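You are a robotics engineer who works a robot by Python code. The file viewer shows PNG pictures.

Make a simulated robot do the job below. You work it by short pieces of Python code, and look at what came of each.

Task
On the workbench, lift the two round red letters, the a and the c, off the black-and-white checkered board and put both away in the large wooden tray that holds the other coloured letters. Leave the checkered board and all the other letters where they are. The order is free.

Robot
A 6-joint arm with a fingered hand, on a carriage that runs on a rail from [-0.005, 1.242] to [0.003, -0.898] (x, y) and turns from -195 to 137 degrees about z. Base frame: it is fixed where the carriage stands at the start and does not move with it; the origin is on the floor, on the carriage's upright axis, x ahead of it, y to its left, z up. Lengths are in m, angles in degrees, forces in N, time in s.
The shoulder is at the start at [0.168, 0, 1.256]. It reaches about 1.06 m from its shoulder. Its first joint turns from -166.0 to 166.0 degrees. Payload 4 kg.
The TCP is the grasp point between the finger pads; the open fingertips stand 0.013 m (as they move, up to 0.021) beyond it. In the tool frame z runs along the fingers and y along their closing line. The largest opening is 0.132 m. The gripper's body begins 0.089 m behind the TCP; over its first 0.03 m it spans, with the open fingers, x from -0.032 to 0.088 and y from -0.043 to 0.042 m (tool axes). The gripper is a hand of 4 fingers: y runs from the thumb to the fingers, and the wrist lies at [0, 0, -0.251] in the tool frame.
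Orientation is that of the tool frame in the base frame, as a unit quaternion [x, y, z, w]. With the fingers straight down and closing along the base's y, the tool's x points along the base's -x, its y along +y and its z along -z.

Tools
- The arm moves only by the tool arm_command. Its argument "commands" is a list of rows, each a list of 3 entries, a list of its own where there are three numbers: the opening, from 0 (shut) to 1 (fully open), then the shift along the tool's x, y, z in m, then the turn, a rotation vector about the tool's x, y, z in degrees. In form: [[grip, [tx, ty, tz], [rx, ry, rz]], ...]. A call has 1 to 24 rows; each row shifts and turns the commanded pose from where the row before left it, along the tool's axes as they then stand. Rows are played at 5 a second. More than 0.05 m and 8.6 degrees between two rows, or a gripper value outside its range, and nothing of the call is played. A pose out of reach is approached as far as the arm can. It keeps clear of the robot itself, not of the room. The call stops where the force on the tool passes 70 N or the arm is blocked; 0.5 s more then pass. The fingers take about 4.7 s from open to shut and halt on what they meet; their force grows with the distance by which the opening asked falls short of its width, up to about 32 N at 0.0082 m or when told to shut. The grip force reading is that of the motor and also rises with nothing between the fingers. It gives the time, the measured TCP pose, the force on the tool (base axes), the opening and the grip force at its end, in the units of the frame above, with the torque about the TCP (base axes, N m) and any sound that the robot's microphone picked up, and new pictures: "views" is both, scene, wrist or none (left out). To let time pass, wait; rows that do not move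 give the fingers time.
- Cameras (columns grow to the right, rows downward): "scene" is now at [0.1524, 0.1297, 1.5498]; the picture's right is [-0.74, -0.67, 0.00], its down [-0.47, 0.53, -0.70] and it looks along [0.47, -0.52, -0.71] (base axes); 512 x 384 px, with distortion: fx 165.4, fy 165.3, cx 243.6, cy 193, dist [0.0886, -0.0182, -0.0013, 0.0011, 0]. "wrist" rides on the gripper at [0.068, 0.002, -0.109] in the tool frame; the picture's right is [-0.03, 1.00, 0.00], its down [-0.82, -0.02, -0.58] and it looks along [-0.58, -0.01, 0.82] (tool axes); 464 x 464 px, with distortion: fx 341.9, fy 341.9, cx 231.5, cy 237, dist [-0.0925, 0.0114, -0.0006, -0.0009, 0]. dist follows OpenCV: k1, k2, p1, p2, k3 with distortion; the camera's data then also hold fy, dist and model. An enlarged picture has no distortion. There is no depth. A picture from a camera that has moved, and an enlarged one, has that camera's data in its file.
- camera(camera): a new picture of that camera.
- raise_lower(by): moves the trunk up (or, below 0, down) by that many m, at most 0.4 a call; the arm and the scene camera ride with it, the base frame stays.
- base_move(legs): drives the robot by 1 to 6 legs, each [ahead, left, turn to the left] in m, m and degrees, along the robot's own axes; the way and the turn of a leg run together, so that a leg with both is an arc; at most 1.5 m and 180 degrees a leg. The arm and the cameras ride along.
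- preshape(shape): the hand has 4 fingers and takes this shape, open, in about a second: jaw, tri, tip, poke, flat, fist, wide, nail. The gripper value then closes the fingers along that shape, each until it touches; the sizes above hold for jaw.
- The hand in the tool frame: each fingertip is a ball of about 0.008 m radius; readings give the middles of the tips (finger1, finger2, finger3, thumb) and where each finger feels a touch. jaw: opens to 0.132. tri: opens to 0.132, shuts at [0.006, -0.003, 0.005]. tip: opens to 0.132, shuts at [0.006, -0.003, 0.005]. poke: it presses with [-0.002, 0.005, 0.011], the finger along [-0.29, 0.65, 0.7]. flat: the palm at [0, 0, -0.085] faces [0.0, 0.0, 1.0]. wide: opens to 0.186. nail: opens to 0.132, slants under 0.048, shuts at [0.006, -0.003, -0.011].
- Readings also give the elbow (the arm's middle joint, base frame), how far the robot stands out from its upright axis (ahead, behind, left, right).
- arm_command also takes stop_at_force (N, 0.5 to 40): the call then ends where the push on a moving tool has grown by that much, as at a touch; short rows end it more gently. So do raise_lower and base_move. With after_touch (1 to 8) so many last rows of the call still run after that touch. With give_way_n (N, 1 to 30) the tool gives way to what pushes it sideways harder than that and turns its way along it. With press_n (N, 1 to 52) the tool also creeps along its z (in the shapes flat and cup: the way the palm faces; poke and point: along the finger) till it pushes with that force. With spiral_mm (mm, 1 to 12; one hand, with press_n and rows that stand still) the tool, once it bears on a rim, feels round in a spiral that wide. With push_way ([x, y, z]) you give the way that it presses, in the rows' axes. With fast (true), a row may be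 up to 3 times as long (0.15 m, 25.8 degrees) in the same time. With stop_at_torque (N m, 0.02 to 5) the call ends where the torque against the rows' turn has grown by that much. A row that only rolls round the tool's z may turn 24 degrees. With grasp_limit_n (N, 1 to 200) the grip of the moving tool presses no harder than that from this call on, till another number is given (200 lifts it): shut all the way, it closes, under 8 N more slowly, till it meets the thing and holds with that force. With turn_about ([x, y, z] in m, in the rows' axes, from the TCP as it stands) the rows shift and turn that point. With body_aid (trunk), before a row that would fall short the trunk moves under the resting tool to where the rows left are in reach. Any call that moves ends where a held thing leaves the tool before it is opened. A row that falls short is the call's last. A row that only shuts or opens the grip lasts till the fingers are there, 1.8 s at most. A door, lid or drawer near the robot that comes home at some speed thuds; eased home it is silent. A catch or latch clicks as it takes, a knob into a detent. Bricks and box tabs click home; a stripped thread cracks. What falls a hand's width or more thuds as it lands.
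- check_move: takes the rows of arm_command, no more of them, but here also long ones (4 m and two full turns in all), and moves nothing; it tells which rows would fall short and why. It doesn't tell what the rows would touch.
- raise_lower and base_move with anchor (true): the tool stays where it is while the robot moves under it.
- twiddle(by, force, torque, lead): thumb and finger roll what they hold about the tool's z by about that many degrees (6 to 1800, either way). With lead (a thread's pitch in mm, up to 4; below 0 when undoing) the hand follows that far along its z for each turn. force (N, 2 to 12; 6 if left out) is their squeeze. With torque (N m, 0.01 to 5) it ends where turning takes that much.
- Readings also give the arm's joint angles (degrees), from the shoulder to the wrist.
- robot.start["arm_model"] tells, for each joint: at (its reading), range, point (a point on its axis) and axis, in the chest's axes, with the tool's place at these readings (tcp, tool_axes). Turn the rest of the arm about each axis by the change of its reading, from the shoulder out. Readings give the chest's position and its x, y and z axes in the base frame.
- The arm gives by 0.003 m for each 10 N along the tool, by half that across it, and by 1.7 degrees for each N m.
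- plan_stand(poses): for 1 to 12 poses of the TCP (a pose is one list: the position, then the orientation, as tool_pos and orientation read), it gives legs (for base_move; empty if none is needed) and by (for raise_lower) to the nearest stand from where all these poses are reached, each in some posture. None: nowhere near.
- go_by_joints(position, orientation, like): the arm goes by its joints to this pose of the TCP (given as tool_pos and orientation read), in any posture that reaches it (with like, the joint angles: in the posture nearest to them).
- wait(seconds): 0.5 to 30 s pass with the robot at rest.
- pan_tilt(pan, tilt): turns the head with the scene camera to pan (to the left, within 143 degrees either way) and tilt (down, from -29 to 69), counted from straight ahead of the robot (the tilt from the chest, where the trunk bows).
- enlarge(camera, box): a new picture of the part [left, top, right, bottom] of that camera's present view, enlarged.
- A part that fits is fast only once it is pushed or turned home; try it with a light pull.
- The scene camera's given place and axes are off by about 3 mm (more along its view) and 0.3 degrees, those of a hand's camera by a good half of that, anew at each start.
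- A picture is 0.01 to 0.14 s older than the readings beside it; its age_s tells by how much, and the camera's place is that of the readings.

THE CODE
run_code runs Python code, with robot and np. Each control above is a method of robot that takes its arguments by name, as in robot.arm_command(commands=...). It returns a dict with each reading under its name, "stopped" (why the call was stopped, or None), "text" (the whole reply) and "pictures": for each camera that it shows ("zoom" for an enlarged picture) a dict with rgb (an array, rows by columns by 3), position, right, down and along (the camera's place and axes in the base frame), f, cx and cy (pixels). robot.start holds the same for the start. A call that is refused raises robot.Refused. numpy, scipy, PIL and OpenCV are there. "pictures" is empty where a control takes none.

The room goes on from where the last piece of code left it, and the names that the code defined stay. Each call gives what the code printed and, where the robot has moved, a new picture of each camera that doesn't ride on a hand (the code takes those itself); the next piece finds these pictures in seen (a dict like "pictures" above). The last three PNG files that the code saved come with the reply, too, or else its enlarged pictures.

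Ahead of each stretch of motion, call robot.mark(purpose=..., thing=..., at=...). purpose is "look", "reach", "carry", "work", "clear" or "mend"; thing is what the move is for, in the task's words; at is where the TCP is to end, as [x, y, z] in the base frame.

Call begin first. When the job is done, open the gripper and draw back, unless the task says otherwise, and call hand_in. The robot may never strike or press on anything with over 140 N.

Request:
begin()

```text
The code runs in /workdir/runs/start0.
time: 0.0
tool_pos: [0.4889, -0.4262, 1.1025]
orientation: [0.0, 1.0, 0.0, 0.0]
contact_force: [0.0, 0.2, 0.3]
moment: [0.03, 0.02, -0.02]
grip_width: 0.1318
grasp_force: 0.1
shape: jaw
fingertips: [[0.0176, 0.0736, 0.0054], [-0.0177, 0.074, 0.0048], [-0.0187, -0.0739, 0.0052], [0.0178, -0.0737, 0.0051]]
joint angles: [53.0, 30.3, 0.0, 107.0, 0.0, 42.7, -143.0]
elbow: [0.318, -0.1969, 1.601]
trunk travel left (down, up): [-0.57, 0.058]
robot x, y, heading: [-0.0035, -0.0004, -0.1]
stands out: [0.551, 0.3, 1.473, 1.128]
chest position: [0.1686, 0.0003, 1.2551]
chest axes: [[1.0, 0.0, 0.0], [0.0, 1.0, 0.0], [0.0, 0.0, 1.0]]
head pan, tilt: [-48.1, 45.3]
at 0 s; pictures: scene
```

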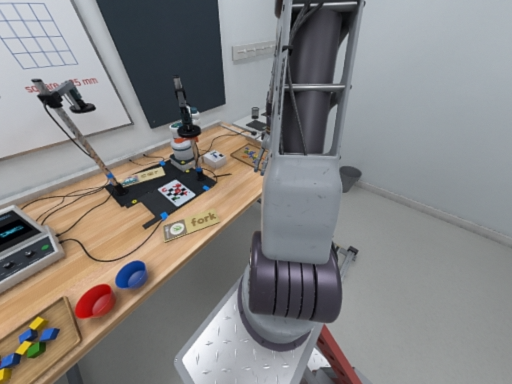

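```python
import numpy as np, cv2, json
from PIL import Image
print(robot.start.keys())
print(robot.start['arm_model'])
print({k:v for k,v in robot.start['pictures']['scene'].items() if k!='rgb'})
r=robot.enlarge(camera='scene',box=[130,120,280,240])
print(r['text'])
Image.fromarray(r['pictures']['zoom']['rgb']).save('z1.png')
r=robot.enlarge(camera='scene',box=[145,170,210,218])
Image.fromarray(r['pictures']['zoom']['rgb']).save('z2.png')
r=robot.camera(camera='wrist')
print(r['text'])
Image.fromarray(r['pictures']['wrist']['rgb']).save('w.png')
```

```text
dict_keys(['stopped', 'text', 'time', 'tool_pos', 'orientation', 'contact_force', 'moment', 'grip_width', 'grasp_force', 'shape', 'fingertips', 'joint angles', 'elbow', 'trunk travel left (down, up)', 'robot x, y, heading', 'stands out', 'chest position', 'chest axes', 'head pan, tilt', 'pictures', 'arm_model'])
{'at': [53.01, 30.31, 0.0, 106.98, 0.0, 42.71, -143.02], 'range': [[-164.0, 164.0], [-84.0, 118.0], [0.0, 0.0], [2.0, 147.0], [-164.0, 164.0], [-115.0, 115.0], [-172.0, 172.0]], 'point': [[0.0, 0.0, -0.1625], [0.0, 0.0, 0.0], [0.0386, -0.0513, 0.1098], [0.1496, -0.1986, 0.3458], [0.2164, -0.2872, 0.2846], [0.3207, -0.4258, 0.0967], [0.3207, -0.4258, 0.0267]], 'axis': [[0.0, 0.0, -1.0], [0.7988, 0.6016, 0.0], [0.0, 0.0, 0.0], [0.7988, 0.6016, 0.0], [0.4081, -0.5418, -0.7348], [0.7987, 0.6017, 0.0], [0.0, 0.0, -1.0]], 'slides': [False, False, False, False, False, False, False], 'tcp': [0.3207, -0.4258, -0.1546], 'tool_axes': [[-1.0, -0.0001, 0.0], [-0.0001, 1.0, 0.0], [0.0, 0.0, -1.0]]}
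{'position': array([0.1524, 0.1297, 1.5498]), 'right': array([-0.7449, -0.6672,  0.    ]), 'down': array([-0.4743,  0.5295, -0.7034]), 'along': array([ 0.4693, -0.5239, -0.7108]), 'f': 165.4, 'cx': 243.6, 'cy': 193.0, 'fy': 165.3, 'dist': array([ 0.0886, -0.0182, -0.0013,  0.0011,  0.    ]), 'model': 'radial', 'age_s': 0.047}
3.25 times; it has an f, cx and cy of its own
taken
at 0 s; pictures: z1.png, z2.png, w.png
```

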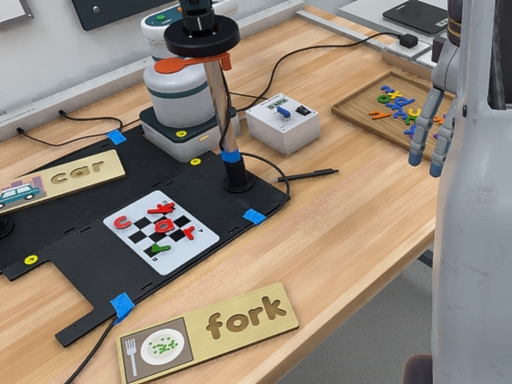

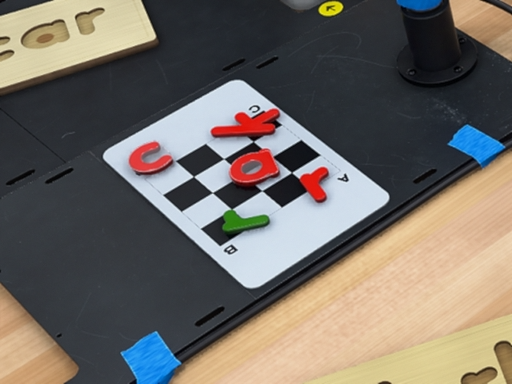

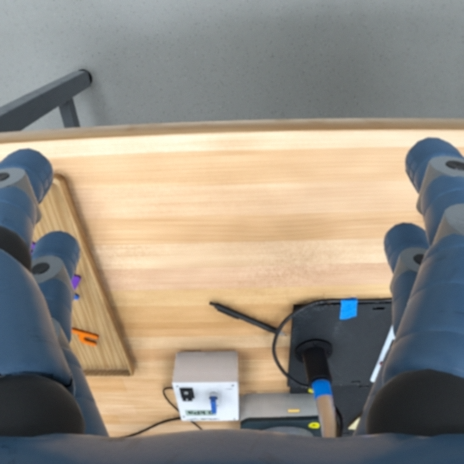

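```python
from scipy.spatial.transform import Rotation as R
def ray(p,u,v):
    f=p['f']; fy=p.get('fy',f)
    K=np.array([[f,0,p['cx']],[0,fy,p['cy']],[0,0,1.]])
    d=np.array(p['dist'],float) if p.get('dist') is not None else np.zeros(5)
    xy=cv2.undistortPointsIter(np.array([[[u,v]]],float),K,d,None,None,(3,100,1e-10))[0,0]
    r=np.array(p['right'])*xy[0]+np.array(p['down'])*xy[1]+np.array(p['along'])
    return np.array(p['position']),r/np.linalg.norm(r)
def onz(p,u,v,z):
    o,r=ray(p,u,v); return o+r*(z-o[2])/r[2]
def proj(p,X):
    X=np.atleast_2d(X)-np.array(p['position'])
    c=np.stack([X@p['right'],X@p['down'],X@p['along']],1)
    f=p['f']; fy=p.get('fy',f)
    K=np.array([[f,0,p['cx']],[0,fy,p['cy']],[0,0,1.]])
    d=np.array(p['dist'],float) if p.get('dist') is not None else np.zeros(5)
    return cv2.projectPoints(c,np.zeros(3),np.zeros(3),K,d)[0][:,0]
def tri(*rays):
    A=np.zeros((3,3));b=np.zeros(3)
    for o,r in rays:
        M=np.eye(3)-np.outer(r,r);A+=M;b+=M@o
    X=np.linalg.solve(A,b)
    return X,[float(np.linalg.norm(np.cross(X-o,r))) for o,r in rays]
def zoom(cam,box,name):
    r=robot.enlarge(camera=cam,box=box); p=r['pictures']['zoom']; Image.fromarray(p['rgb']).save(name); return p
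np.set_printoptions(precision=4,suppress=True)
W0=r['pictures']['wrist']; print({k:v for k,v in W0.items() if k!='rgb'})
S0=robot.start['pictures']['scene']
zA=zoom('scene',[180,150,244,198],'a.png')
zB=zoom('wrist',[190,260,390,460],'b.png')
zC=zoom('scene',[218,130,282,178],'c.png')
for z in (zA,zB,zC): print({k:v for k,v in z.items() if k!='rgb'},z['rgb'].shape)
```

```text
{'position': array([ 0.4201, -0.4244,  1.2104]), 'right': array([0.0245, 0.9997, 0.0008]), 'down': array([ 0.816 , -0.0205,  0.5777]), 'along': array([ 0.5775, -0.0136, -0.8162]), 'f': 341.9, 'cx': 231.5, 'cy': 237.0, 'fy': 341.9, 'dist': array([-0.0925,  0.0114, -0.0006, -0.0009,  0.    ]), 'model': 'radial', 'age_s': 0.048}
{'position': array([0.1524, 0.1297, 1.5498]), 'right': array([-0.7449, -0.6672,  0.    ]), 'down': array([-0.4743,  0.5295, -0.7034]), 'along': array([ 0.4693, -0.5239, -0.7108]), 'f': 1330.2, 'cx': 507.3, 'cy': 343.7, 'age_s': 0.047} (384, 512, 3)
{'position': array([ 0.4201, -0.4244,  1.2104]), 'right': array([0.0245, 0.9997, 0.0008]), 'down': array([ 0.816 , -0.0205,  0.5777]), 'along': array([ 0.5775, -0.0136, -0.8162]), 'f': 737.2, 'cx': 95.8, 'cy': -49.7, 'age_s': 0.048} (464, 464, 3)
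{'position': array([0.1524, 0.1297, 1.5498]), 'right': array([-0.7449, -0.6672,  0.    ]), 'down': array([-0.4743,  0.5295, -0.7034]), 'along': array([ 0.4693, -0.5239, -0.7108]), 'f': 1328.1, 'cx': 205.2, 'cy': 501.4, 'age_s': 0.047} (384, 512, 3)
at 0 s; pictures: a.png, b.png, c.png
```

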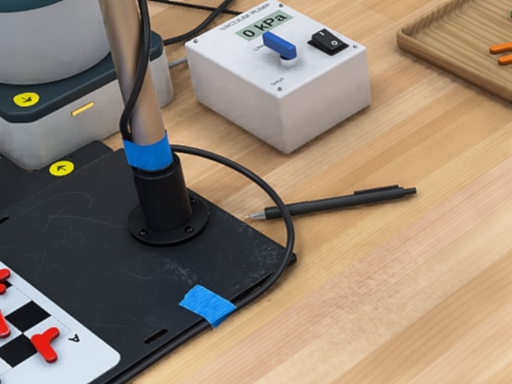

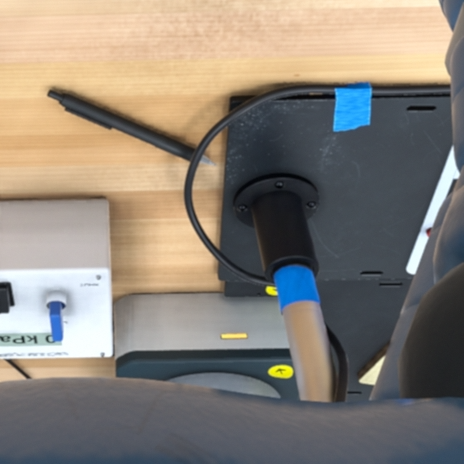

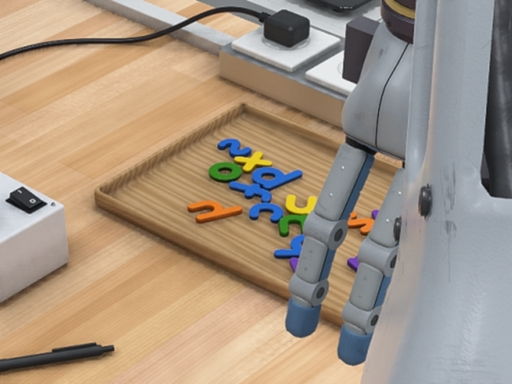

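```python
pairs={'pen tip':((245,218),(214,165)),'pen end':((415,190),(49,93)),'slot':((156,336),(421,108)),'tapecorner':((198,285),(333,131)),'tapecorner2':((180,304),(369,124)),'led':((82,108),(233,336)),'sticker':((27,99),(280,371)),'box bottom':((287,154),(108,198)),'screw':((189,230),(280,185))}
for k,(a,b) in pairs.items():
    print(k,*tri(ray(zA,*a),ray(zB,*b)))
zD=zoom('scene',[153,175,201,211],'a.png')
zE=zoom('scene',[120,60,280,220],'b.png')
zF=zoom('scene',[10,60,170,220],'c.png')
```

```text
pen tip [ 0.8659 -0.3474  0.8561] [0.0013330766918955932, 0.001333076691895535]
pen end [ 0.7885 -0.465   0.8556] [0.0008620170762663914, 0.0008620170762663398]
slot [ 0.8035 -0.2117  0.8622] [0.00026147577916863456, 0.00026147577916866644]
tapecorner [ 0.8252 -0.2678  0.8615] [0.0007874055138584881, 0.0007874055138584311]
tapecorner2 [ 0.8173 -0.2446  0.8629] [0.0006614050286421985, 0.0006614050286422887]
led [ 1.0412 -0.3244  0.8929] [0.0011204574852324081, 0.001120457485232169]
sticker [ 1.0576 -0.2875  0.9137] [0.0012053565144028455, 0.0012053565144030146]
box bottom [ 0.9038 -0.4265  0.8562] [0.0008568280474396321, 0.0008568280474396667]
screw [ 0.875  -0.3001  0.868 ] [0.0011615871351941785, 0.0011615871351941612]
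at 0 s; pictures: a.png, b.png, c.png
```

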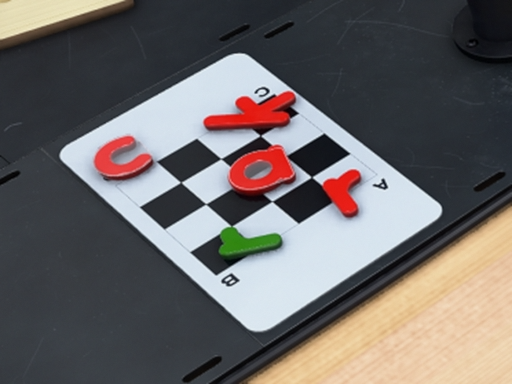

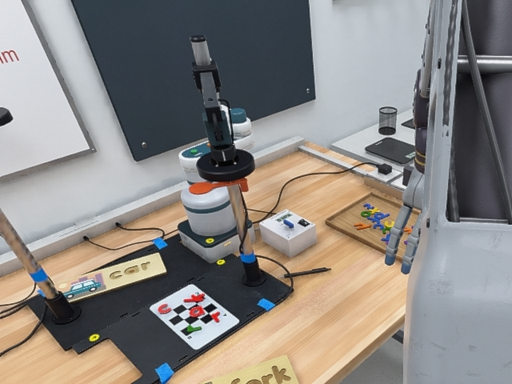

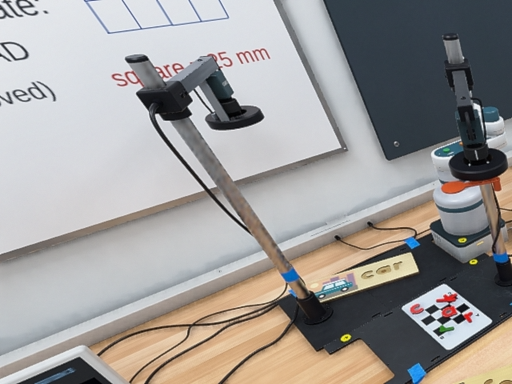

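```python
for k,uv in {'c':(122,157),'a':(260,170),'k':(250,115),'r':(343,190),'gr':(245,241)}.items():
    print(k,onz(zD,*uv,0.868))
for uv in [(56,153),(240,50),(447,210),(257,336)]:
    print('board',onz(zD,*uv,0.863))
print('post R base',onz(zA,168,217,0.866))
print('post L base',onz(zF,317,313,0.866))
for uv in [(96,192),(243,102),(335,320)]:
    print('tray',onz(zC,*uv,0.872))
zG=zoom('scene',[150,70,226,146],'a.png')
zH=zoom('scene',[160,115,224,179],'b.png')
zI=zoom('scene',[25,70,105,130],'c.png')
```

```text
c [ 0.9639 -0.0851  0.868 ]
a [ 0.8983 -0.1302  0.868 ]
k [ 0.9411 -0.1512  0.868 ]
r [ 0.8513 -0.1515  0.868 ]
gr [ 0.8577 -0.0951  0.868 ]
board [ 1.0001 -0.0639  0.863 ]
board [ 1.0008 -0.1808  0.863 ]
board [ 0.8018 -0.1822  0.863 ]
board [ 0.8008 -0.0643  0.863 ]
post R base [ 0.9006 -0.2996  0.866 ]
post L base [1.1253 0.0765 0.866 ]
tray [ 0.9468 -0.6044  0.872 ]
tray [ 0.9544 -0.8235  0.872 ]
tray [ 0.661  -0.5996  0.872 ]
at 0 s; pictures: a.png, b.png, c.png
```

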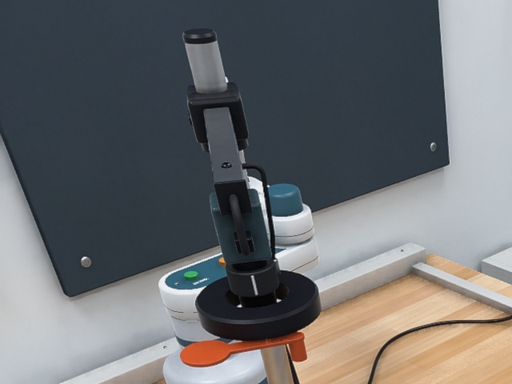

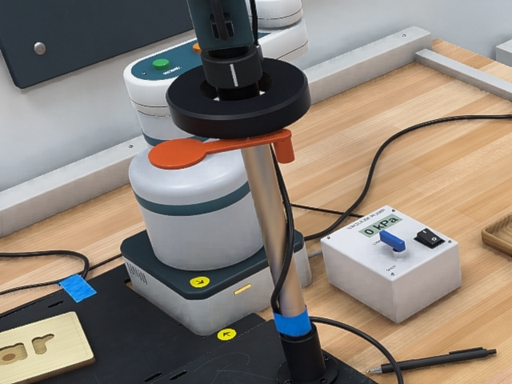

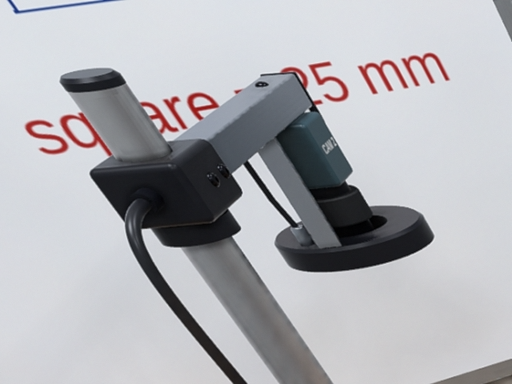

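```python
def onvert(p,u,v,xy):
    o,r=ray(p,u,v); t=((np.array(xy)-o[:2])@r[:2])/(r[:2]@r[:2]); return o+t*r
PR=(0.9006,-0.2996);PL=(1.1253,0.0765)
print('R top',onvert(zG,199,35,PR)); print('R clamp top',onvert(zG,212,88,PR))
print('L top',onvert(zI,90,77,PL)); print('L clamp top',onvert(zI,143,157,PL))
zt=onvert(zG,212,88,PR)[2]
for z in (zt-0.005,zt-0.012):
    print('R arm start',onz(zG,217,109,z),'end',onz(zG,231,181,z))
zt=onvert(zI,143,157,PL)[2]
for z in (zt-0.005,zt-0.012):
    print('L arm start',onz(zI,193,141,z),'end',onz(zI,278,74,z))
for z in (1.15,1.18,1.2,1.22,1.25,1.28,1.3):
    a=onz(zG,196,303,z);b=onz(zG,319,295,z)
    c=onz(zI,275,243,z);d=onz(zI,425,217,z)
    print(z,'ringR',(a+b)/2,np.linalg.norm(a-b),'ringL',(c+d)/2,np.linalg.norm(c-d))
```

```text
R top [ 0.9007 -0.2995  1.3852]
R clamp top [ 0.9004 -0.2999  1.3485]
L top [1.1253 0.0758 1.3853]
L clamp top [1.1253 0.0773 1.3462]
R arm start [ 0.8647 -0.2794  1.3435] end [ 0.7193 -0.1938  1.3435]
R arm start [ 0.8889 -0.2933  1.3365] end [ 0.7385 -0.2048  1.3365]
L arm start [1.1636 0.0494 1.3412] end [ 1.2992 -0.0265  1.3412]
L arm start [1.1975 0.0467 1.3342] end [ 1.3377 -0.0318  1.3342]
1.15 ringR [ 0.9425 -0.32    1.15  ] 0.1219515371981541 ringL [ 1.6421 -0.058   1.15  ] 0.12240650121794368
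1.18 ringR [ 0.8832 -0.2863  1.18  ] 0.11280059643791253 ringL [ 1.5303 -0.0439  1.18  ] 0.1132214210865321
1.2 ringR [ 0.8437 -0.2638  1.2   ] 0.10669996926441806 ringL [ 1.4558 -0.0345  1.2   ] 0.10709803433225781
1.22 ringR [ 0.8042 -0.2413  1.22  ] 0.10059934209092361 ringL [ 1.3812 -0.0251  1.22  ] 0.1009746475779835
1.25 ringR [ 0.7449 -0.2075  1.25  ] 0.09144840133068187 ringL [ 1.2695 -0.011   1.25  ] 0.09178956744657198
1.28 ringR [ 0.6856 -0.1738  1.28  ] 0.08229746057044021 ringL [1.1577 0.003  1.28  ] 0.08260448731516055
1.3 ringR [ 0.6461 -0.1513  1.3   ] 0.07619683339694568 ringL [1.0832 0.0124 1.3   ] 0.07648110056088621
at 0 s; pictures: none, as the robot has not moved
```

```python
def topdown(p,x0,x1,y0,y1,z,res=0.0003,name=None,grid=0.01):
    # picture: up = +x, left = +y
    xs=np.arange(x1,x0,-res); ys=np.arange(y1,y0,-res)
    XX,YY=np.meshgrid(xs,ys,indexing='ij')
    uv=proj(p,np.stack([XX.ravel(),YY.ravel(),np.full(XX.size,z)],1)).astype(np.float32).reshape(*XX.shape,2)
    im=cv2.remap(p['rgb'],uv[...,0],uv[...,1],cv2.INTER_CUBIC)
    if name:
        g=im.copy()
        for x in np.arange(np.ceil(x0/grid)*grid,x1,grid):
            i=int(round((x1-x)/res)); cv2.line(g,(0,i),(8,i),(0,255,255),1); cv2.putText(g,'%.2f'%x,(10,i+4),0,0.35,(0,200,255),1)
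        for y in np.arange(np.ceil(y0/grid)*grid,y1,grid):
            j=int(round((y1-y)/res)); cv2.line(g,(j,0),(j,8),(0,255,255),1); cv2.putText(g,'%.2f'%y,(j-16,20),0,0.3,(0,200,255),1)
        Image.fromarray(g).save(name)
    return im,XX,YY
im,XX,YY=topdown(zD,0.80,1.01,-0.20,-0.04,0.868,name='a.png')
m=((im[...,0].astype(int)-im[...,1]>70)).astype(np.uint8)
n,lab,st,cen=cv2.connectedComponentsWithStats(m)
for i in range(1,n):
    if st[i,4]>300:
        P=np.stack([XX[lab==i],YY[lab==i]],1)
        print(P.mean(0),P.min(0),P.max(0),cv2.minAreaRect((P*1000).astype(np.float32)))
AM=robot.start['arm_model']
def fk(q):
    pts=[np.array(p,float) for p in AM['point']]+[np.array(AM['tcp'],float)]
    ax=[np.array(a,float) for a in AM['axis']]
    T=np.array(AM['tool_axes'],float).T
    for i in range(7):
        if np.linalg.norm(ax[i])<0.5: continue
        Ri=R.from_rotvec(ax[i]/np.linalg.norm(ax[i])*np.radians(q[i]-AM['at'][i])).as_matrix()
        for j in range(i+1,8): pts[j]=pts[i]+Ri@(pts[j]-pts[i])
        for j in range(i+1,7): ax[j]=Ri@ax[j]
        T=Ri@T
    return np.array(pts),T
for q4 in (2,5,10,20,30,40):
    pts,T=fk([0,90,0,q4,0,0,0]); print(q4,np.linalg.norm(pts[5]),pts[3],pts[4],pts[5])
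for uv in [(100,137),(232,131),(400,128)]: print('edge',onz(W0,*uv,0.855))
for uv in [(60,175),(133,374)]: print('tray',onz(W0,*uv,0.872))
zJ=zoom('scene',[220,0,400,200],'b.png')
zK=zoom('scene',[0,264,160,384],'c.png')
```

```text
[ 0.9646 -0.0834] [ 0.9473 -0.0973] [ 0.9803 -0.0712] ((963.9237670898438, -83.88838958740234), (25.68218994140625, 33.34307861328125), 86.47853088378906)
[ 0.9411 -0.1538] [ 0.9206 -0.178 ] [ 0.9587 -0.1297] ((945.4376831054688, -153.22265625), (48.095455169677734, 28.094558715820312), 47.910972595214844)
[ 0.8981 -0.1307] [ 0.8798 -0.1486] [ 0.9152 -0.1132] ((898.4365844726562, -129.60891723632812), (32.29634094238281, 33.38041687011719), 72.47444152832031)
[ 0.851 -0.151] [ 0.8321 -0.1657] [ 0.8651 -0.1414] ((847.3233032226562, -152.63235473632812), (20.979402542114258, 33.63898849487305), 77.00562286376953)
2 0.8012495496798244 [ 0.424  -0.     -0.0401] [ 0.5456  0.     -0.0043] [ 0.8011 -0.0001 -0.0133]
5 0.8027098048489189 [ 0.424  -0.     -0.0401] [ 0.5473  0.     -0.0107] [ 0.802  -0.0001 -0.033 ]
10 0.8039250636420787 [ 0.424  -0.     -0.0401] [ 0.5494  0.     -0.0216] [ 0.8012 -0.0001 -0.066 ]
20 0.8017814860237364 [ 0.424  -0.     -0.0401] [ 0.5507  0.     -0.0436] [ 0.791  -0.0001 -0.1311]
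30 0.7935577435675691 [ 0.424  -0.     -0.0401] [ 0.5482  0.     -0.0656] [ 0.7696 -0.0001 -0.1934]
40 0.7793171147146989 [ 0.424  -0.     -0.0401] [ 0.5418  0.     -0.0868] [ 0.7377 -0.0001 -0.2511]
edge [ 0.5366 -0.5681  0.855 ]
edge [ 0.5351 -0.4264  0.855 ]
edge [ 0.5335 -0.2467  0.855 ]
tray [ 0.5714 -0.6163  0.872 ]
tray [ 0.9486 -0.6092  0.872 ]
at 0 s; pictures: a.png, b.png, c.png
```

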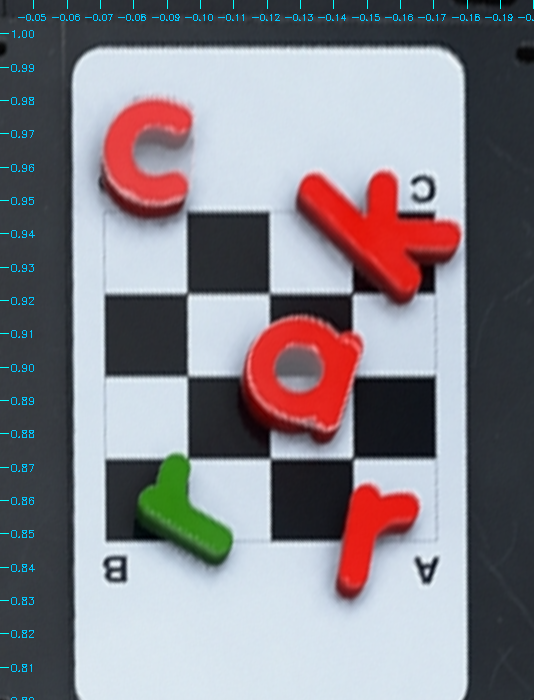

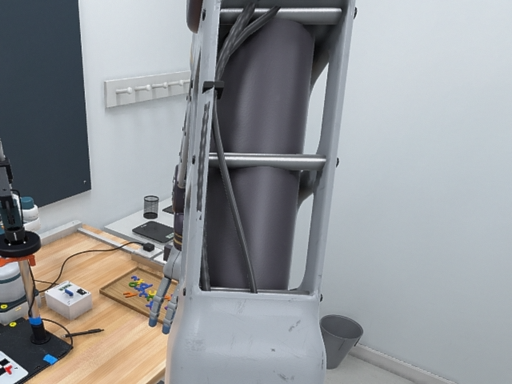

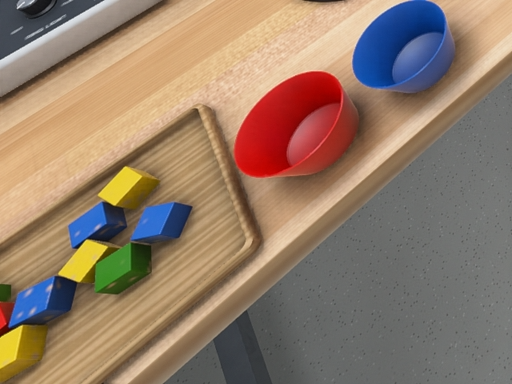

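```python
robot.mark(purpose='reach',thing='red letter c',at=[0.962,-0.087,0.867])
r=robot.preshape(shape='nail'); print(r['text'])
r=robot.raise_lower(by=-0.13); print(r['text'])
last=r
S1=robot.camera(camera='scene')['pictures']['scene']
def zat(cam,P,X,half,name):
    u,v=proj(P,X)[0]
    if cam=='scene': box=[u-half,v-half*.75,u+half,v+half*.75]
    else: box=[u-half,v-half,u+half,v+half]
    return zoom(cam,[int(round(b)) for b in box],name)
zG1=zat('scene',S1,[0.745,-0.207,1.26],45,'a.png')
zD1=zat('scene',S1,[0.91,-0.12,0.865],28,'b.png')
W1=robot.camera(camera='wrist')['pictures']['wrist'];Image.fromarray(W1['rgb']).save('c.png')
```

```text
time: 0.9
tool_pos: [0.4889, -0.4262, 1.1024]
orientation: [0.0, 1.0, 0.0, 0.0]
contact_force: [-0.5, -0.4, -0.5]
moment: [-0.02, 0.0, 0.02]
grip_width: 0.1318
grasp_force: 0.1
shape: nail
fingertips: [[0.0176, 0.0736, 0.0054], [-0.0177, 0.074, 0.0048], [-0.0187, -0.0739, 0.0052], [0.0178, -0.0737, 0.0051]]
joint angles: [53.0, 30.3, 0.0, 107.0, 0.0, 42.7, -143.0]
elbow: [0.318, -0.1969, 1.601]
trunk travel left (down, up): [-0.57, 0.058]
robot x, y, heading: [-0.0035, -0.0004, -0.1]
stands out: [0.551, 0.3, 1.473, 1.128]
chest position: [0.1686, 0.0003, 1.2551]
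chest axes: [[1.0, 0.0, 0.0], [0.0, 1.0, 0.0], [0.0, 0.0, 1.0]]
head pan, tilt: [-48.1, 45.3]
time: 3.1
tool_pos: [0.4885, -0.4262, 0.9719]
orientation: [0.0, 1.0, 0.0, 0.0]
contact_force: [-0.9, 0.0, 0.3]
moment: [-0.01, 0.0, -0.03]
grip_width: 0.1318
grasp_force: 0.1
shape: nail
fingertips: [[0.0176, 0.0736, 0.0054], [-0.0177, 0.074, 0.0048], [-0.0187, -0.0739, 0.0052], [0.0178, -0.0737, 0.0051]]
joint angles: [62.4, 25.0, 0.0, 116.5, 0.0, 38.5, -152.4]
elbow: [0.3665, -0.1933, 1.4932]
trunk travel left (down, up): [-0.44, 0.188]
robot x, y, heading: [-0.0035, -0.0004, -0.1]
stands out: [0.547, 0.3, 1.473, 1.128]
chest position: [0.2643, 0.0005, 1.1245]
chest axes: [[1.0, 0.0, 0.0], [0.0, 1.0, 0.0], [0.0, 0.0, 1.0]]
head pan, tilt: [-48.1, 45.3]
at 3 s; pictures: scene, a.png, b.png, c.png
```

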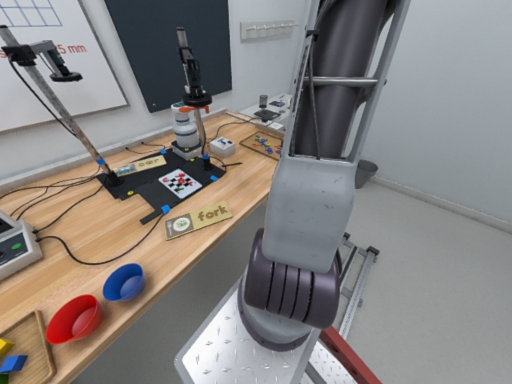

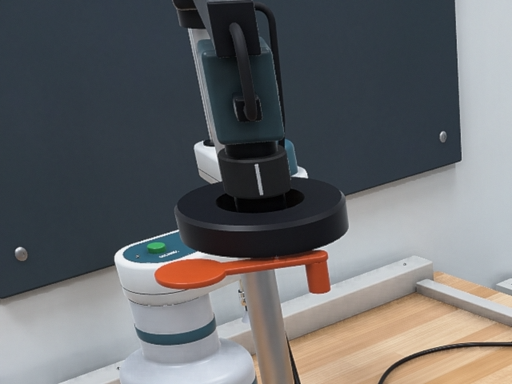

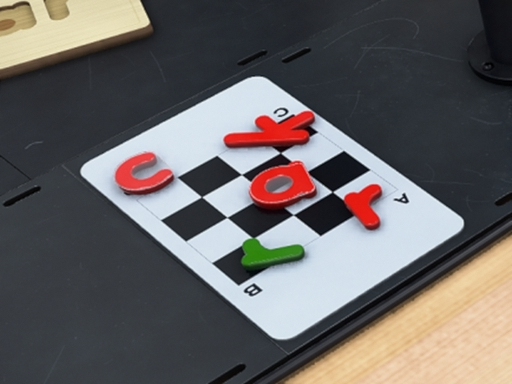

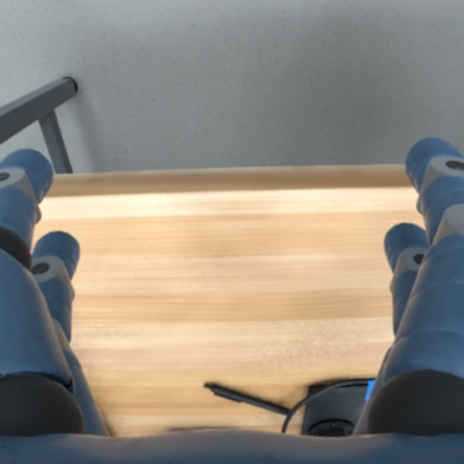

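```python
print(S1['position'])
for k,(a,b) in {'flap centre':((177,153),(190,272)),'flap left':((149,156),(156,276)),'knob bottom':((286,160),(320,290)),'white mark top':((232,65),(257,165)),'white mark bot':((236,86),(261,194)),'ring L':((167,96),(175,213)),'ring R':((308,84),(346,202)),'green btn':((160,63),(156,246))}.items():
    print(k,*tri(ray(zH,*a),ray(zG1,*b)))
for k,(a,b) in {'B':((230,281),(253,291)),'A':((381,185),(401,198)),'C':((262,92),(281,112)),'x1':((180,183),(199,195)),'x2':((216,275),(238,285))}.items():
    print(k,*tri(ray(zD,*a),ray(zD1,*b)))
from scipy.optimize import least_squares
def ik(pos,Rm,chest,head=0,q0=(0,50,0,70,0,60,-90)):
    Rc=R.from_euler('z',head,degrees=True).as_matrix()
    idx=[0,1,3,4,5,6]
    def f(x):
        q=np.zeros(7);q[idx]=x
        pts,T=fk(q)
        return np.r_[(Rc@pts[7]+chest-pos)*10,R.from_matrix(Rc@T@Rm.T).as_rotvec()]
    s=least_squares(f,np.array(q0,float)[idx]); q=np.zeros(7);q[idx]=s.x
    pts,T=fk(q)
    return q,pts@Rc.T+chest,s.cost
def Rdown(yaw): return R.from_euler('z',yaw,degrees=True).as_matrix()@np.diag([-1.,1,-1])
ch=np.array(last['chest position'])
for p in ([0.962,-0.087,0.867],[0.898,-0.13,0.867],[0.898,-0.13,0.90],[0.63,-0.66,0.87]):
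    q,pts,c=ik(np.array(p),Rdown(0),ch); print(p,q,c,pts[3],pts[4],pts[5])
zC1=zat('scene',S1,[0.78,-0.72,0.865],32,'a.png')
im,XX,YY=topdown(zD1,0.86,1.0,-0.18,-0.05,0.868,res=0.0002,name='b.png')
```

```text
[0.2494 0.1296 1.4186]
flap centre [ 0.7259 -0.1448  1.2373] [4.938382914775464e-05, 4.938382914784111e-05]
flap left [ 0.7384 -0.1324  1.2357] [7.437114746373355e-05, 7.437114746384135e-05]
knob bottom [ 0.697  -0.2028  1.2197] [0.00021224586118006848, 0.00021224586118002983]
white mark top [ 0.73   -0.1991  1.2745] [0.0001378131983212069, 0.0001378131983212208]
white mark bot [ 0.7294 -0.198   1.2614] [0.00015218949780040718, 0.00015218949780033977]
ring L [ 0.7773 -0.1739  1.2482] [0.0002142478764223657, 0.0002142478764223015]
ring R [ 0.7198 -0.2456  1.2494] [9.153550764095814e-07, 9.153550763175744e-07]
green btn [ 1.11   -0.3387  1.1202] [0.0002007613502496346, 0.00020076135024950552]
B [ 0.8357 -0.0733  0.8711] [0.0001094896105619559, 0.00010948961056218011]
A [ 0.8348 -0.1651  0.8732] [0.0006663149187885327, 0.0006663149187885098]
C [ 0.9498 -0.1652  0.8709] [0.00021249689579823304, 0.0002124968957984206]
x1 [ 0.9043 -0.0898  0.8843] [0.0007242845434989308, 0.0007242845434991092]
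x2 [ 0.8446 -0.0706  0.8713] [0.0002883279564811499, 0.00028832795648144066]
[0.962, -0.087, 0.867] [  7.1439  57.9353   0.      69.5961   0.0017  52.4686 -97.1493] 5.79477926793177e-25 [ 0.642  -0.0469  1.3156] [ 0.7608 -0.0617  1.2741] [ 0.962  -0.087   1.1183]
[0.898, -0.13, 0.867] [  11.6322   51.1739    0.       84.4592    0.0003   44.3669 -101.6367] 6.937275974262474e-21 [ 0.6125 -0.0712  1.3591] [ 0.7229 -0.0939  1.3011] [ 0.898  -0.13    1.1183]
[0.898, -0.13, 0.9] [  11.6322   48.3104    0.       84.3327    0.0009   47.3569 -101.6371] 6.2304048355066535e-22 [ 0.6006 -0.0687  1.3765] [ 0.7138 -0.092   1.3245] [ 0.898  -0.13    1.1513]
[0.63, -0.66, 0.87] [  61.0235   65.9409    0.       51.7745    0.003    62.2846 -151.0296] 2.2621245934752336e-23 [ 0.4598 -0.3525  1.2607] [ 0.5204 -0.4619  1.2402] [ 0.63   -0.66    1.1213]
at 3 s; pictures: a.png, b.png
```

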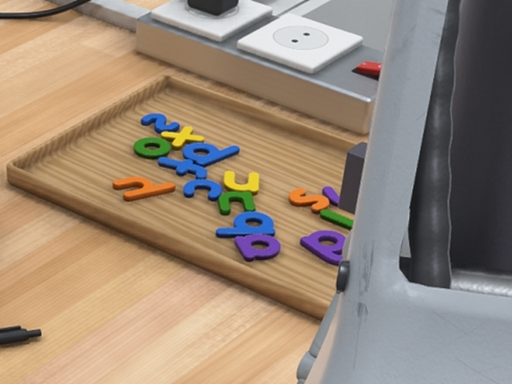

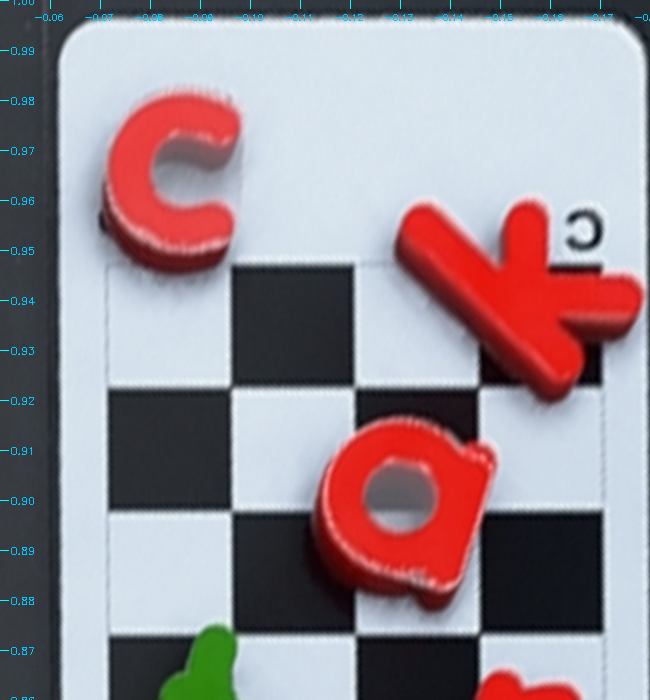

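```python
from scipy.interpolate import CubicSpline, PchipInterpolator
OBS=[(np.array([0.726,-0.145,1.237]),0.019),(np.array([0.697,-0.203,1.228]),0.01),(np.array([0.748,-0.21,1.245]),0.047),(np.array([0.745,-0.207,1.30]),0.03),(np.array([0.735,-0.2,1.34]),0.025)]+[(np.array([0.9006,-0.2996,z]),0.025) for z in np.arange(0.87,1.39,0.03)]+[(np.array([1.125,0.0765,z]),0.025) for z in np.arange(0.87,1.39,0.03)]
def clearance(p,yaw,chest,head=0):
    q,pts,c=ik(np.array(p),Rdown(yaw),np.array(chest),head)
    best=9
    for a,b in ((pts[1],pts[3]),(pts[3],pts[4]),(pts[4],pts[5]),(pts[5],pts[7])):
        for o,rad in OBS:
            t=np.clip((o-a)@(b-a)/((b-a)@(b-a)),0,1); best=min(best,np.linalg.norm(a+t*(b-a)-o)-rad)
    return best,q,c
def yaw_of(rd):
    M=R.from_quat(rd['orientation']).as_matrix(); return np.degrees(np.arctan2(-M[1,0],-M[0,0]))
def path(p0,wps,yaw0,yaw1,g0,g1,step=0.04,n=None):
    P=np.array([p0]+list(wps),float)
    s=np.r_[0,np.cumsum(np.linalg.norm(np.diff(P,axis=0),axis=1))]
    cs=PchipInterpolator(s,P) if len(P)>2 else (lambda t:P[0]+np.outer(t/s[-1],P[1]-P[0]))
    D=cs(np.linspace(0,s[-1],400)); L=np.r_[0,np.cumsum(np.linalg.norm(np.diff(D,axis=0),axis=1))]
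    if n is None: n=int(max(np.ceil(L[-1]/step),np.ceil(abs(yaw1-yaw0)/7.5)))+2
    w=np.minimum(1,np.minimum(np.arange(1,n+1),np.arange(n,0,-1))/3.); u=np.cumsum(w)/w.sum()
    return [(np.array([np.interp(k*L[-1],L,D[:,i]) for i in range(3)]),yaw0+(yaw1-yaw0)*k,g0+(g1-g0)*min(1,(j+1)/max(1,n-1))) for j,k in enumerate(u)]
def rows_of(rd,poses):
    p=np.array(rd['tool_pos']);M=R.from_quat(rd['orientation']).as_matrix();rows=[]
    for q,yaw,g in poses:
        N=Rdown(yaw)
        rows.append([float(g),[float(v) for v in M.T@(q-p)],[float(v) for v in R.from_matrix(M.T@N).as_rotvec(degrees=True)]]);p=q;M=N
    return rows
ps=path([0.4885,-0.206,0.972],[(0.58,-0.06,0.96),(0.73,0.015,0.94),(0.87,-0.02,0.925),(0.963,-0.087,0.915)],0,-90,1,0.33)
for p,y,g in ps: 
    c,q,cost=clearance(p,y,[0.264,0.22,1.1245]); print(p,round(y),round(g,2),round(c,3),q.round())
r=robot.base_move(legs=[[0,0.22,0]]); print(r['text']); last=r
```

```text
[ 0.4927 -0.194   0.9715] -2 0.96 0.195 [  61.   24.    0.  118.   -0.   38. -149.]
[ 0.5022 -0.1706  0.9702] -6 0.92 0.188 [  59.   23.    0.  121.   -0.   37. -143.]
[ 0.5192 -0.1367  0.968 ] -11 0.88 0.18 [  54.   21.    0.  124.   -0.   35. -133.]
[ 0.5397 -0.1048  0.9653] -17 0.84 0.173 [  50.   20.    0.  126.   -0.   33. -123.]
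[ 0.5638 -0.0756  0.9621] -22 0.8 0.159 [  45.   20.    0.  127.   -0.   33. -112.]
[ 0.5917 -0.0501  0.9584] -28 0.76 0.148 [  39.   21.    0.  127.   -0.   32. -101.]
[ 0.6219 -0.0274  0.9543] -34 0.72 0.141 [ 35.  22.   0. 125.  -0.  33. -91.]
[ 0.6542 -0.0077  0.9498] -39 0.68 0.14 [ 30.  24.   0. 122.  -0.  33. -81.]
[0.6887 0.0075 0.9452] -45 0.65 0.143 [ 27.  27.   0. 118.  -0.  35. -72.]
[0.7256 0.0149 0.9405] -51 0.61 0.147 [ 24.  30.   0. 113.  -0.  37. -63.]
[0.7632 0.0122 0.9362] -56 0.57 0.149 [ 23.  34.   0. 106.  -0.  39. -56.]
[0.8001 0.004  0.9323] -62 0.53 0.149 [ 22.  38.   0.  99.  -0.  43. -50.]
[ 0.8362 -0.0073  0.9286] -68 0.49 0.15 [ 22.  42.   0.  91.   0.  46. -44.]
[ 0.8716 -0.0206  0.9248] -73 0.45 0.151 [ 22.  47.   0.  82.   0.  51. -38.]
[ 0.905  -0.0385  0.9212] -79 0.41 0.148 [ 22.  52.   0.  73.   0.  55. -33.]
[ 0.9352 -0.0613  0.918 ] -84 0.37 0.14 [ 23.  58.   0.  61.   0.  61. -28.]
[ 0.9539 -0.0782  0.916 ] -88 0.33 0.133 [ 23.  62.   0.  53.   0.  65. -25.]
[ 0.963 -0.087  0.915] -90 0.33 0.13 [ 24.  65.   0.  48.   0.  68. -24.]
time: 4.8
tool_pos: [0.4873, -0.2078, 0.9708]
orientation: [0.001, 1.0, 0.0, 0.0]
contact_force: [0.1, -0.5, 0.3]
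moment: [0.0, -0.03, 0.01]
grip_width: 0.1318
grasp_force: 0.0
shape: nail
fingertips: [[0.0176, 0.0736, 0.0054], [-0.0177, 0.074, 0.0048], [-0.0187, -0.0739, 0.0052], [0.0178, -0.0737, 0.0051]]
joint angles: [62.3, 25.0, 0.0, 116.5, 0.0, 38.4, -152.3]
elbow: [0.3665, 0.0255, 1.4903]
trunk travel left (down, up): [-0.441, 0.188]
robot x, y, heading: [-0.0003, 0.2182, 0.0]
stands out: [0.547, 0.3, 1.254, 1.348]
chest position: [0.2643, 0.2189, 1.1257]
chest axes: [[1.0, -0.002, 0.0], [0.002, 1.0, 0.0], [0.0, 0.0, 1.0]]
head pan, tilt: [-48.1, 45.3]
at 5 s; pictures: scene
```

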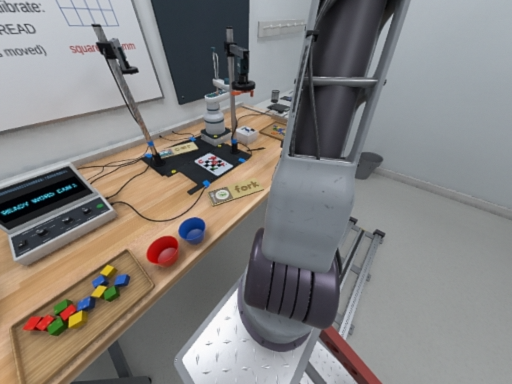

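```python
S2=robot.camera(camera='scene')['pictures']['scene']
z=zoom('scene',[130,30,300,230],'a.png')
zD2=zat('scene',S2,[0.91,-0.12,0.865],28,'b.png')
ps=path(last['tool_pos'],[(0.58,-0.06,0.96),(0.73,0.01,0.94),(0.87,-0.02,0.925),(0.963,-0.087,0.912)],yaw_of(last),-90,1,0.33)
rows=rows_of(last,ps)
print(robot.check_move(commands=rows)['text'])
```

```text
every row is in reach
fingertips at the last pose, as now bent (base frame): [[1.037, -0.069, 0.908], [1.037, -0.105, 0.908], [0.889, -0.105, 0.908], [0.889, -0.069, 0.908]]
at 5 s; pictures: scene, a.png, b.png
```

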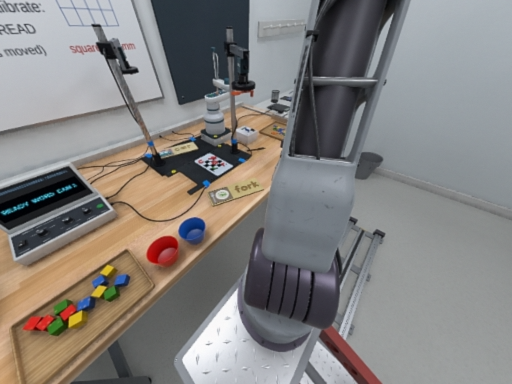

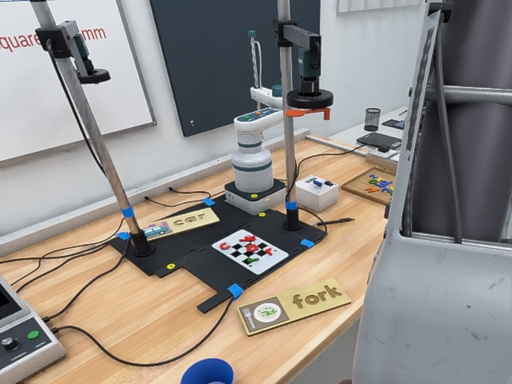

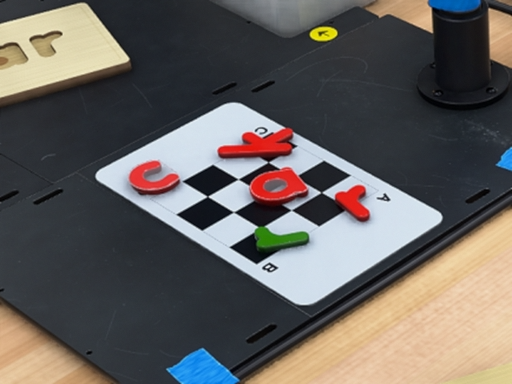

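```python
robot.mark(purpose='reach',thing='red letter c',at=[0.963,-0.087,0.912])
r=robot.arm_command(commands=rows,views='wrist'); print(r['text']); last=r
W2=robot.camera(camera='wrist')['pictures']['wrist'];Image.fromarray(W2['rgb']).save('a.png')
S3=robot.camera(camera='scene')['pictures']['scene']
z=zoom('scene',[130,30,300,200],'b.png')
zD3=zat('scene',S3,[0.95,-0.10,0.89],32,'c.png')
```

```text
time: 8.9
tool_pos: [0.9615, -0.0867, 0.9129]
orientation: [0.708, 0.706, -0.002, 0.001]
contact_force: [-0.8, -1.0, 0.6]
moment: [0.02, 0.01, -0.01]
grip_width: 0.0391
grasp_force: 0.1
shape: nail
fingertips: [[0.0177, 0.0258, -0.0111], [-0.0181, 0.0252, -0.0114], [-0.0172, -0.025, -0.0113], [0.0176, -0.0284, -0.0112]]
joint angles: [23.5, 64.3, 0.0, 48.5, -0.3, 67.2, -23.3]
elbow: [0.6306, 0.0614, 1.2736]
joints allow a turn about the tool's z of: [190.0, -140.0]
trunk travel left (down, up): [-0.441, 0.188]
robot x, y, heading: [-0.0009, 0.2205, 0.0]
stands out: [1.038, 0.3, 1.253, 1.348]
chest position: [0.2645, 0.218, 1.1241]
chest axes: [[1.0, -0.002, 0.0], [0.002, 1.0, 0.0], [0.0, 0.0, 1.0]]
head pan, tilt: [-48.1, 45.3]
at 9 s; pictures: scene, a.png, b.png, c.png
```

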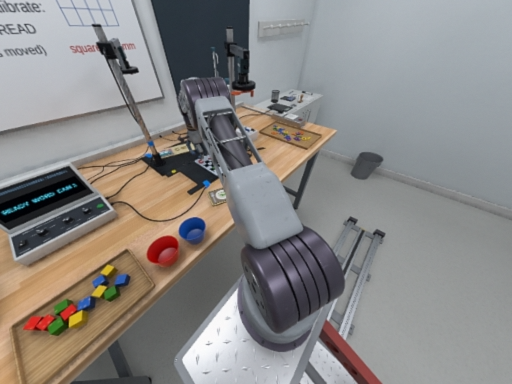

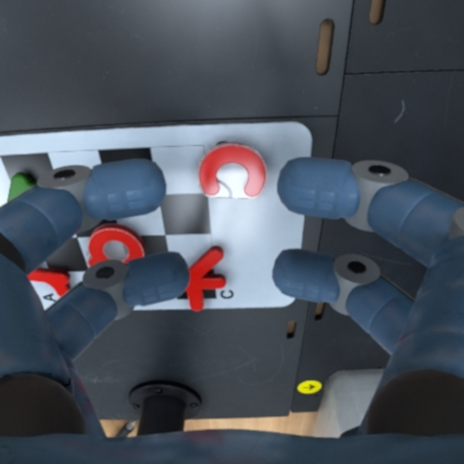

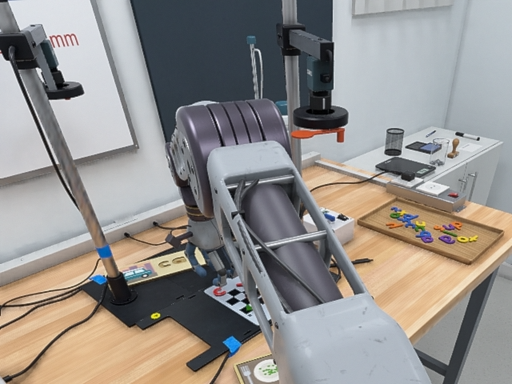

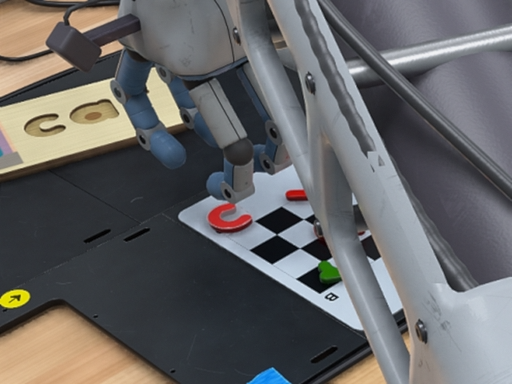

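```python
zW2=zoom('wrist',[130,110,330,310],'a.png')
z=zat('scene',S3,[0.965,-0.078,0.915],14,'b.png')
zW2c=zoom('wrist',[185,125,281,221],'c.png')
print({k:v for k,v in W2.items() if k!='rgb'})
```

```text
{'position': array([ 0.9642, -0.0177,  1.0216]), 'right': array([ 0.9996, -0.0273, -0.0011]), 'down': array([-0.0215, -0.8133,  0.5813]), 'along': array([-0.0168, -0.5811, -0.8136]), 'f': 341.9, 'cx': 231.5, 'cy': 237.0, 'fy': 341.9, 'dist': array([-0.0925,  0.0114, -0.0006, -0.0009,  0.    ]), 'model': 'radial', 'age_s': 0.037}
at 9 s; pictures: a.png, b.png, c.png
```

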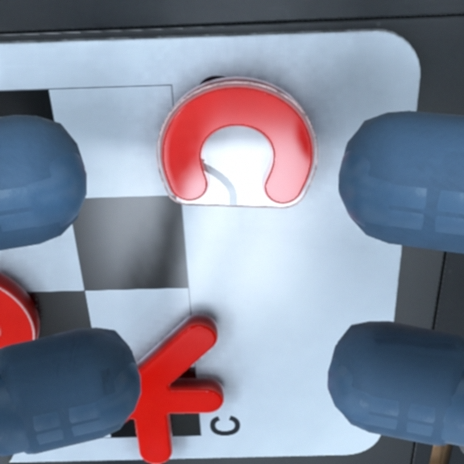

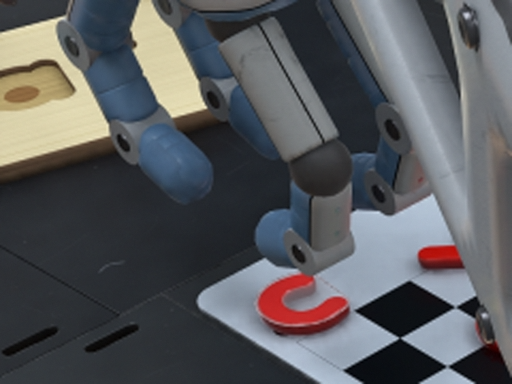

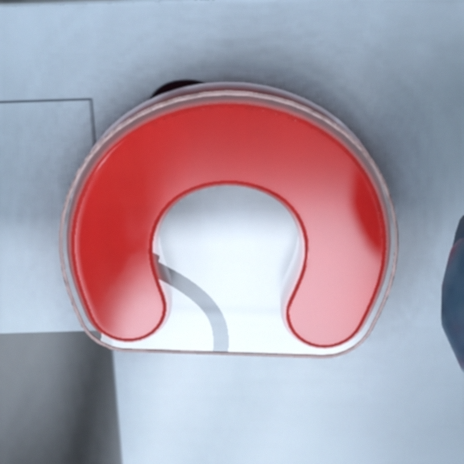

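```python
for z in (0.858,0.862,0.866):
    P=[onz(zW2,*uv,z) for uv in [(171,85),(188,288),(86,291),(49,89)]]
    print(z,P,np.linalg.norm(P[0]-P[1]),np.linalg.norm(P[0]-P[3]))
print('C mark',tri(ray(zW2,226,426),ray(zD,262,92),ray(zD1,281,112),ray(zD2,261,131)))
print('corner',tri(ray(zW2,188,288),ray(zD,196,139),ray(zD1,217,156),ray(zD2,213,165)))
print('corner',tri(ray(zW2,86,291),ray(zD,221,158),ray(zD1,241,174),ray(zD2,238,179)))
for z in (0.866,0.868):
    print(z,[onz(zW2c,*uv,z) for uv in [(62,245),(397,250),(230,98),(112,349),(335,355),(230,255)]])
    print('k tip',onz(zW2,200,320,z))
zW2b=zoom('wrist',[60,110,290,340],'b.png')
im,XX,YY=topdown(zW2b,0.86,1.02,-0.18,-0.04,0.867,res=0.0002,name='a.png')
zT=zat('scene',S3,[0.76,-0.72,0.865],36,'c.png')
```

```text
0.858 [array([ 0.9484, -0.0782,  0.858 ]), array([ 0.9487, -0.132 ,  0.858 ]), array([ 0.9224, -0.1322,  0.858 ]), array([ 0.9218, -0.0784,  0.858 ])] 0.053796949813031916 0.02661286218420267
0.862 [array([ 0.9488, -0.0767,  0.862 ]), array([ 0.9491, -0.1292,  0.862 ]), array([ 0.9234, -0.1294,  0.862 ]), array([ 0.9229, -0.0769,  0.862 ])] 0.05248162096674751 0.02596218095720514
0.866 [array([ 0.9492, -0.0752,  0.866 ]), array([ 0.9495, -0.1264,  0.866 ]), array([ 0.9244, -0.1266,  0.866 ]), array([ 0.9239, -0.0754,  0.866 ])] 0.05116629212046312 0.02531149973020739
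C mark (array([ 0.9567, -0.1684,  0.8661]), [0.003757543435449379, 0.0011906899526281504, 0.0006293362070660957, 0.0020226225819871915])
corner (array([ 0.9495, -0.1221,  0.866 ]), [0.003499282599202076, 0.001184835171071824, 0.0006173953896152246, 0.0017249036935534118])
corner (array([ 0.925 , -0.1223,  0.8666]), [0.0031828472810392426, 0.000785126824261352, 0.0007022342188379682, 0.001842523776303702])
0.866 [array([ 0.9451, -0.0907,  0.866 ]), array([ 0.9799, -0.0922,  0.866 ]), array([ 0.963 , -0.0755,  0.866 ]), array([ 0.9495, -0.1031,  0.866 ]), array([ 0.9736, -0.1045,  0.866 ]), array([ 0.9626, -0.0923,  0.866 ])]
k tip [ 0.9519 -0.1363  0.866 ]
0.868 [array([ 0.9454, -0.0898,  0.868 ]), array([ 0.9797, -0.0913,  0.868 ]), array([ 0.963 , -0.0747,  0.868 ]), array([ 0.9497, -0.102 ,  0.868 ]), array([ 0.9735, -0.1034,  0.868 ]), array([ 0.9626, -0.0914,  0.868 ])]
k tip [ 0.9521 -0.1348  0.868 ]
at 9 s; pictures: b.png, a.png, c.png
```

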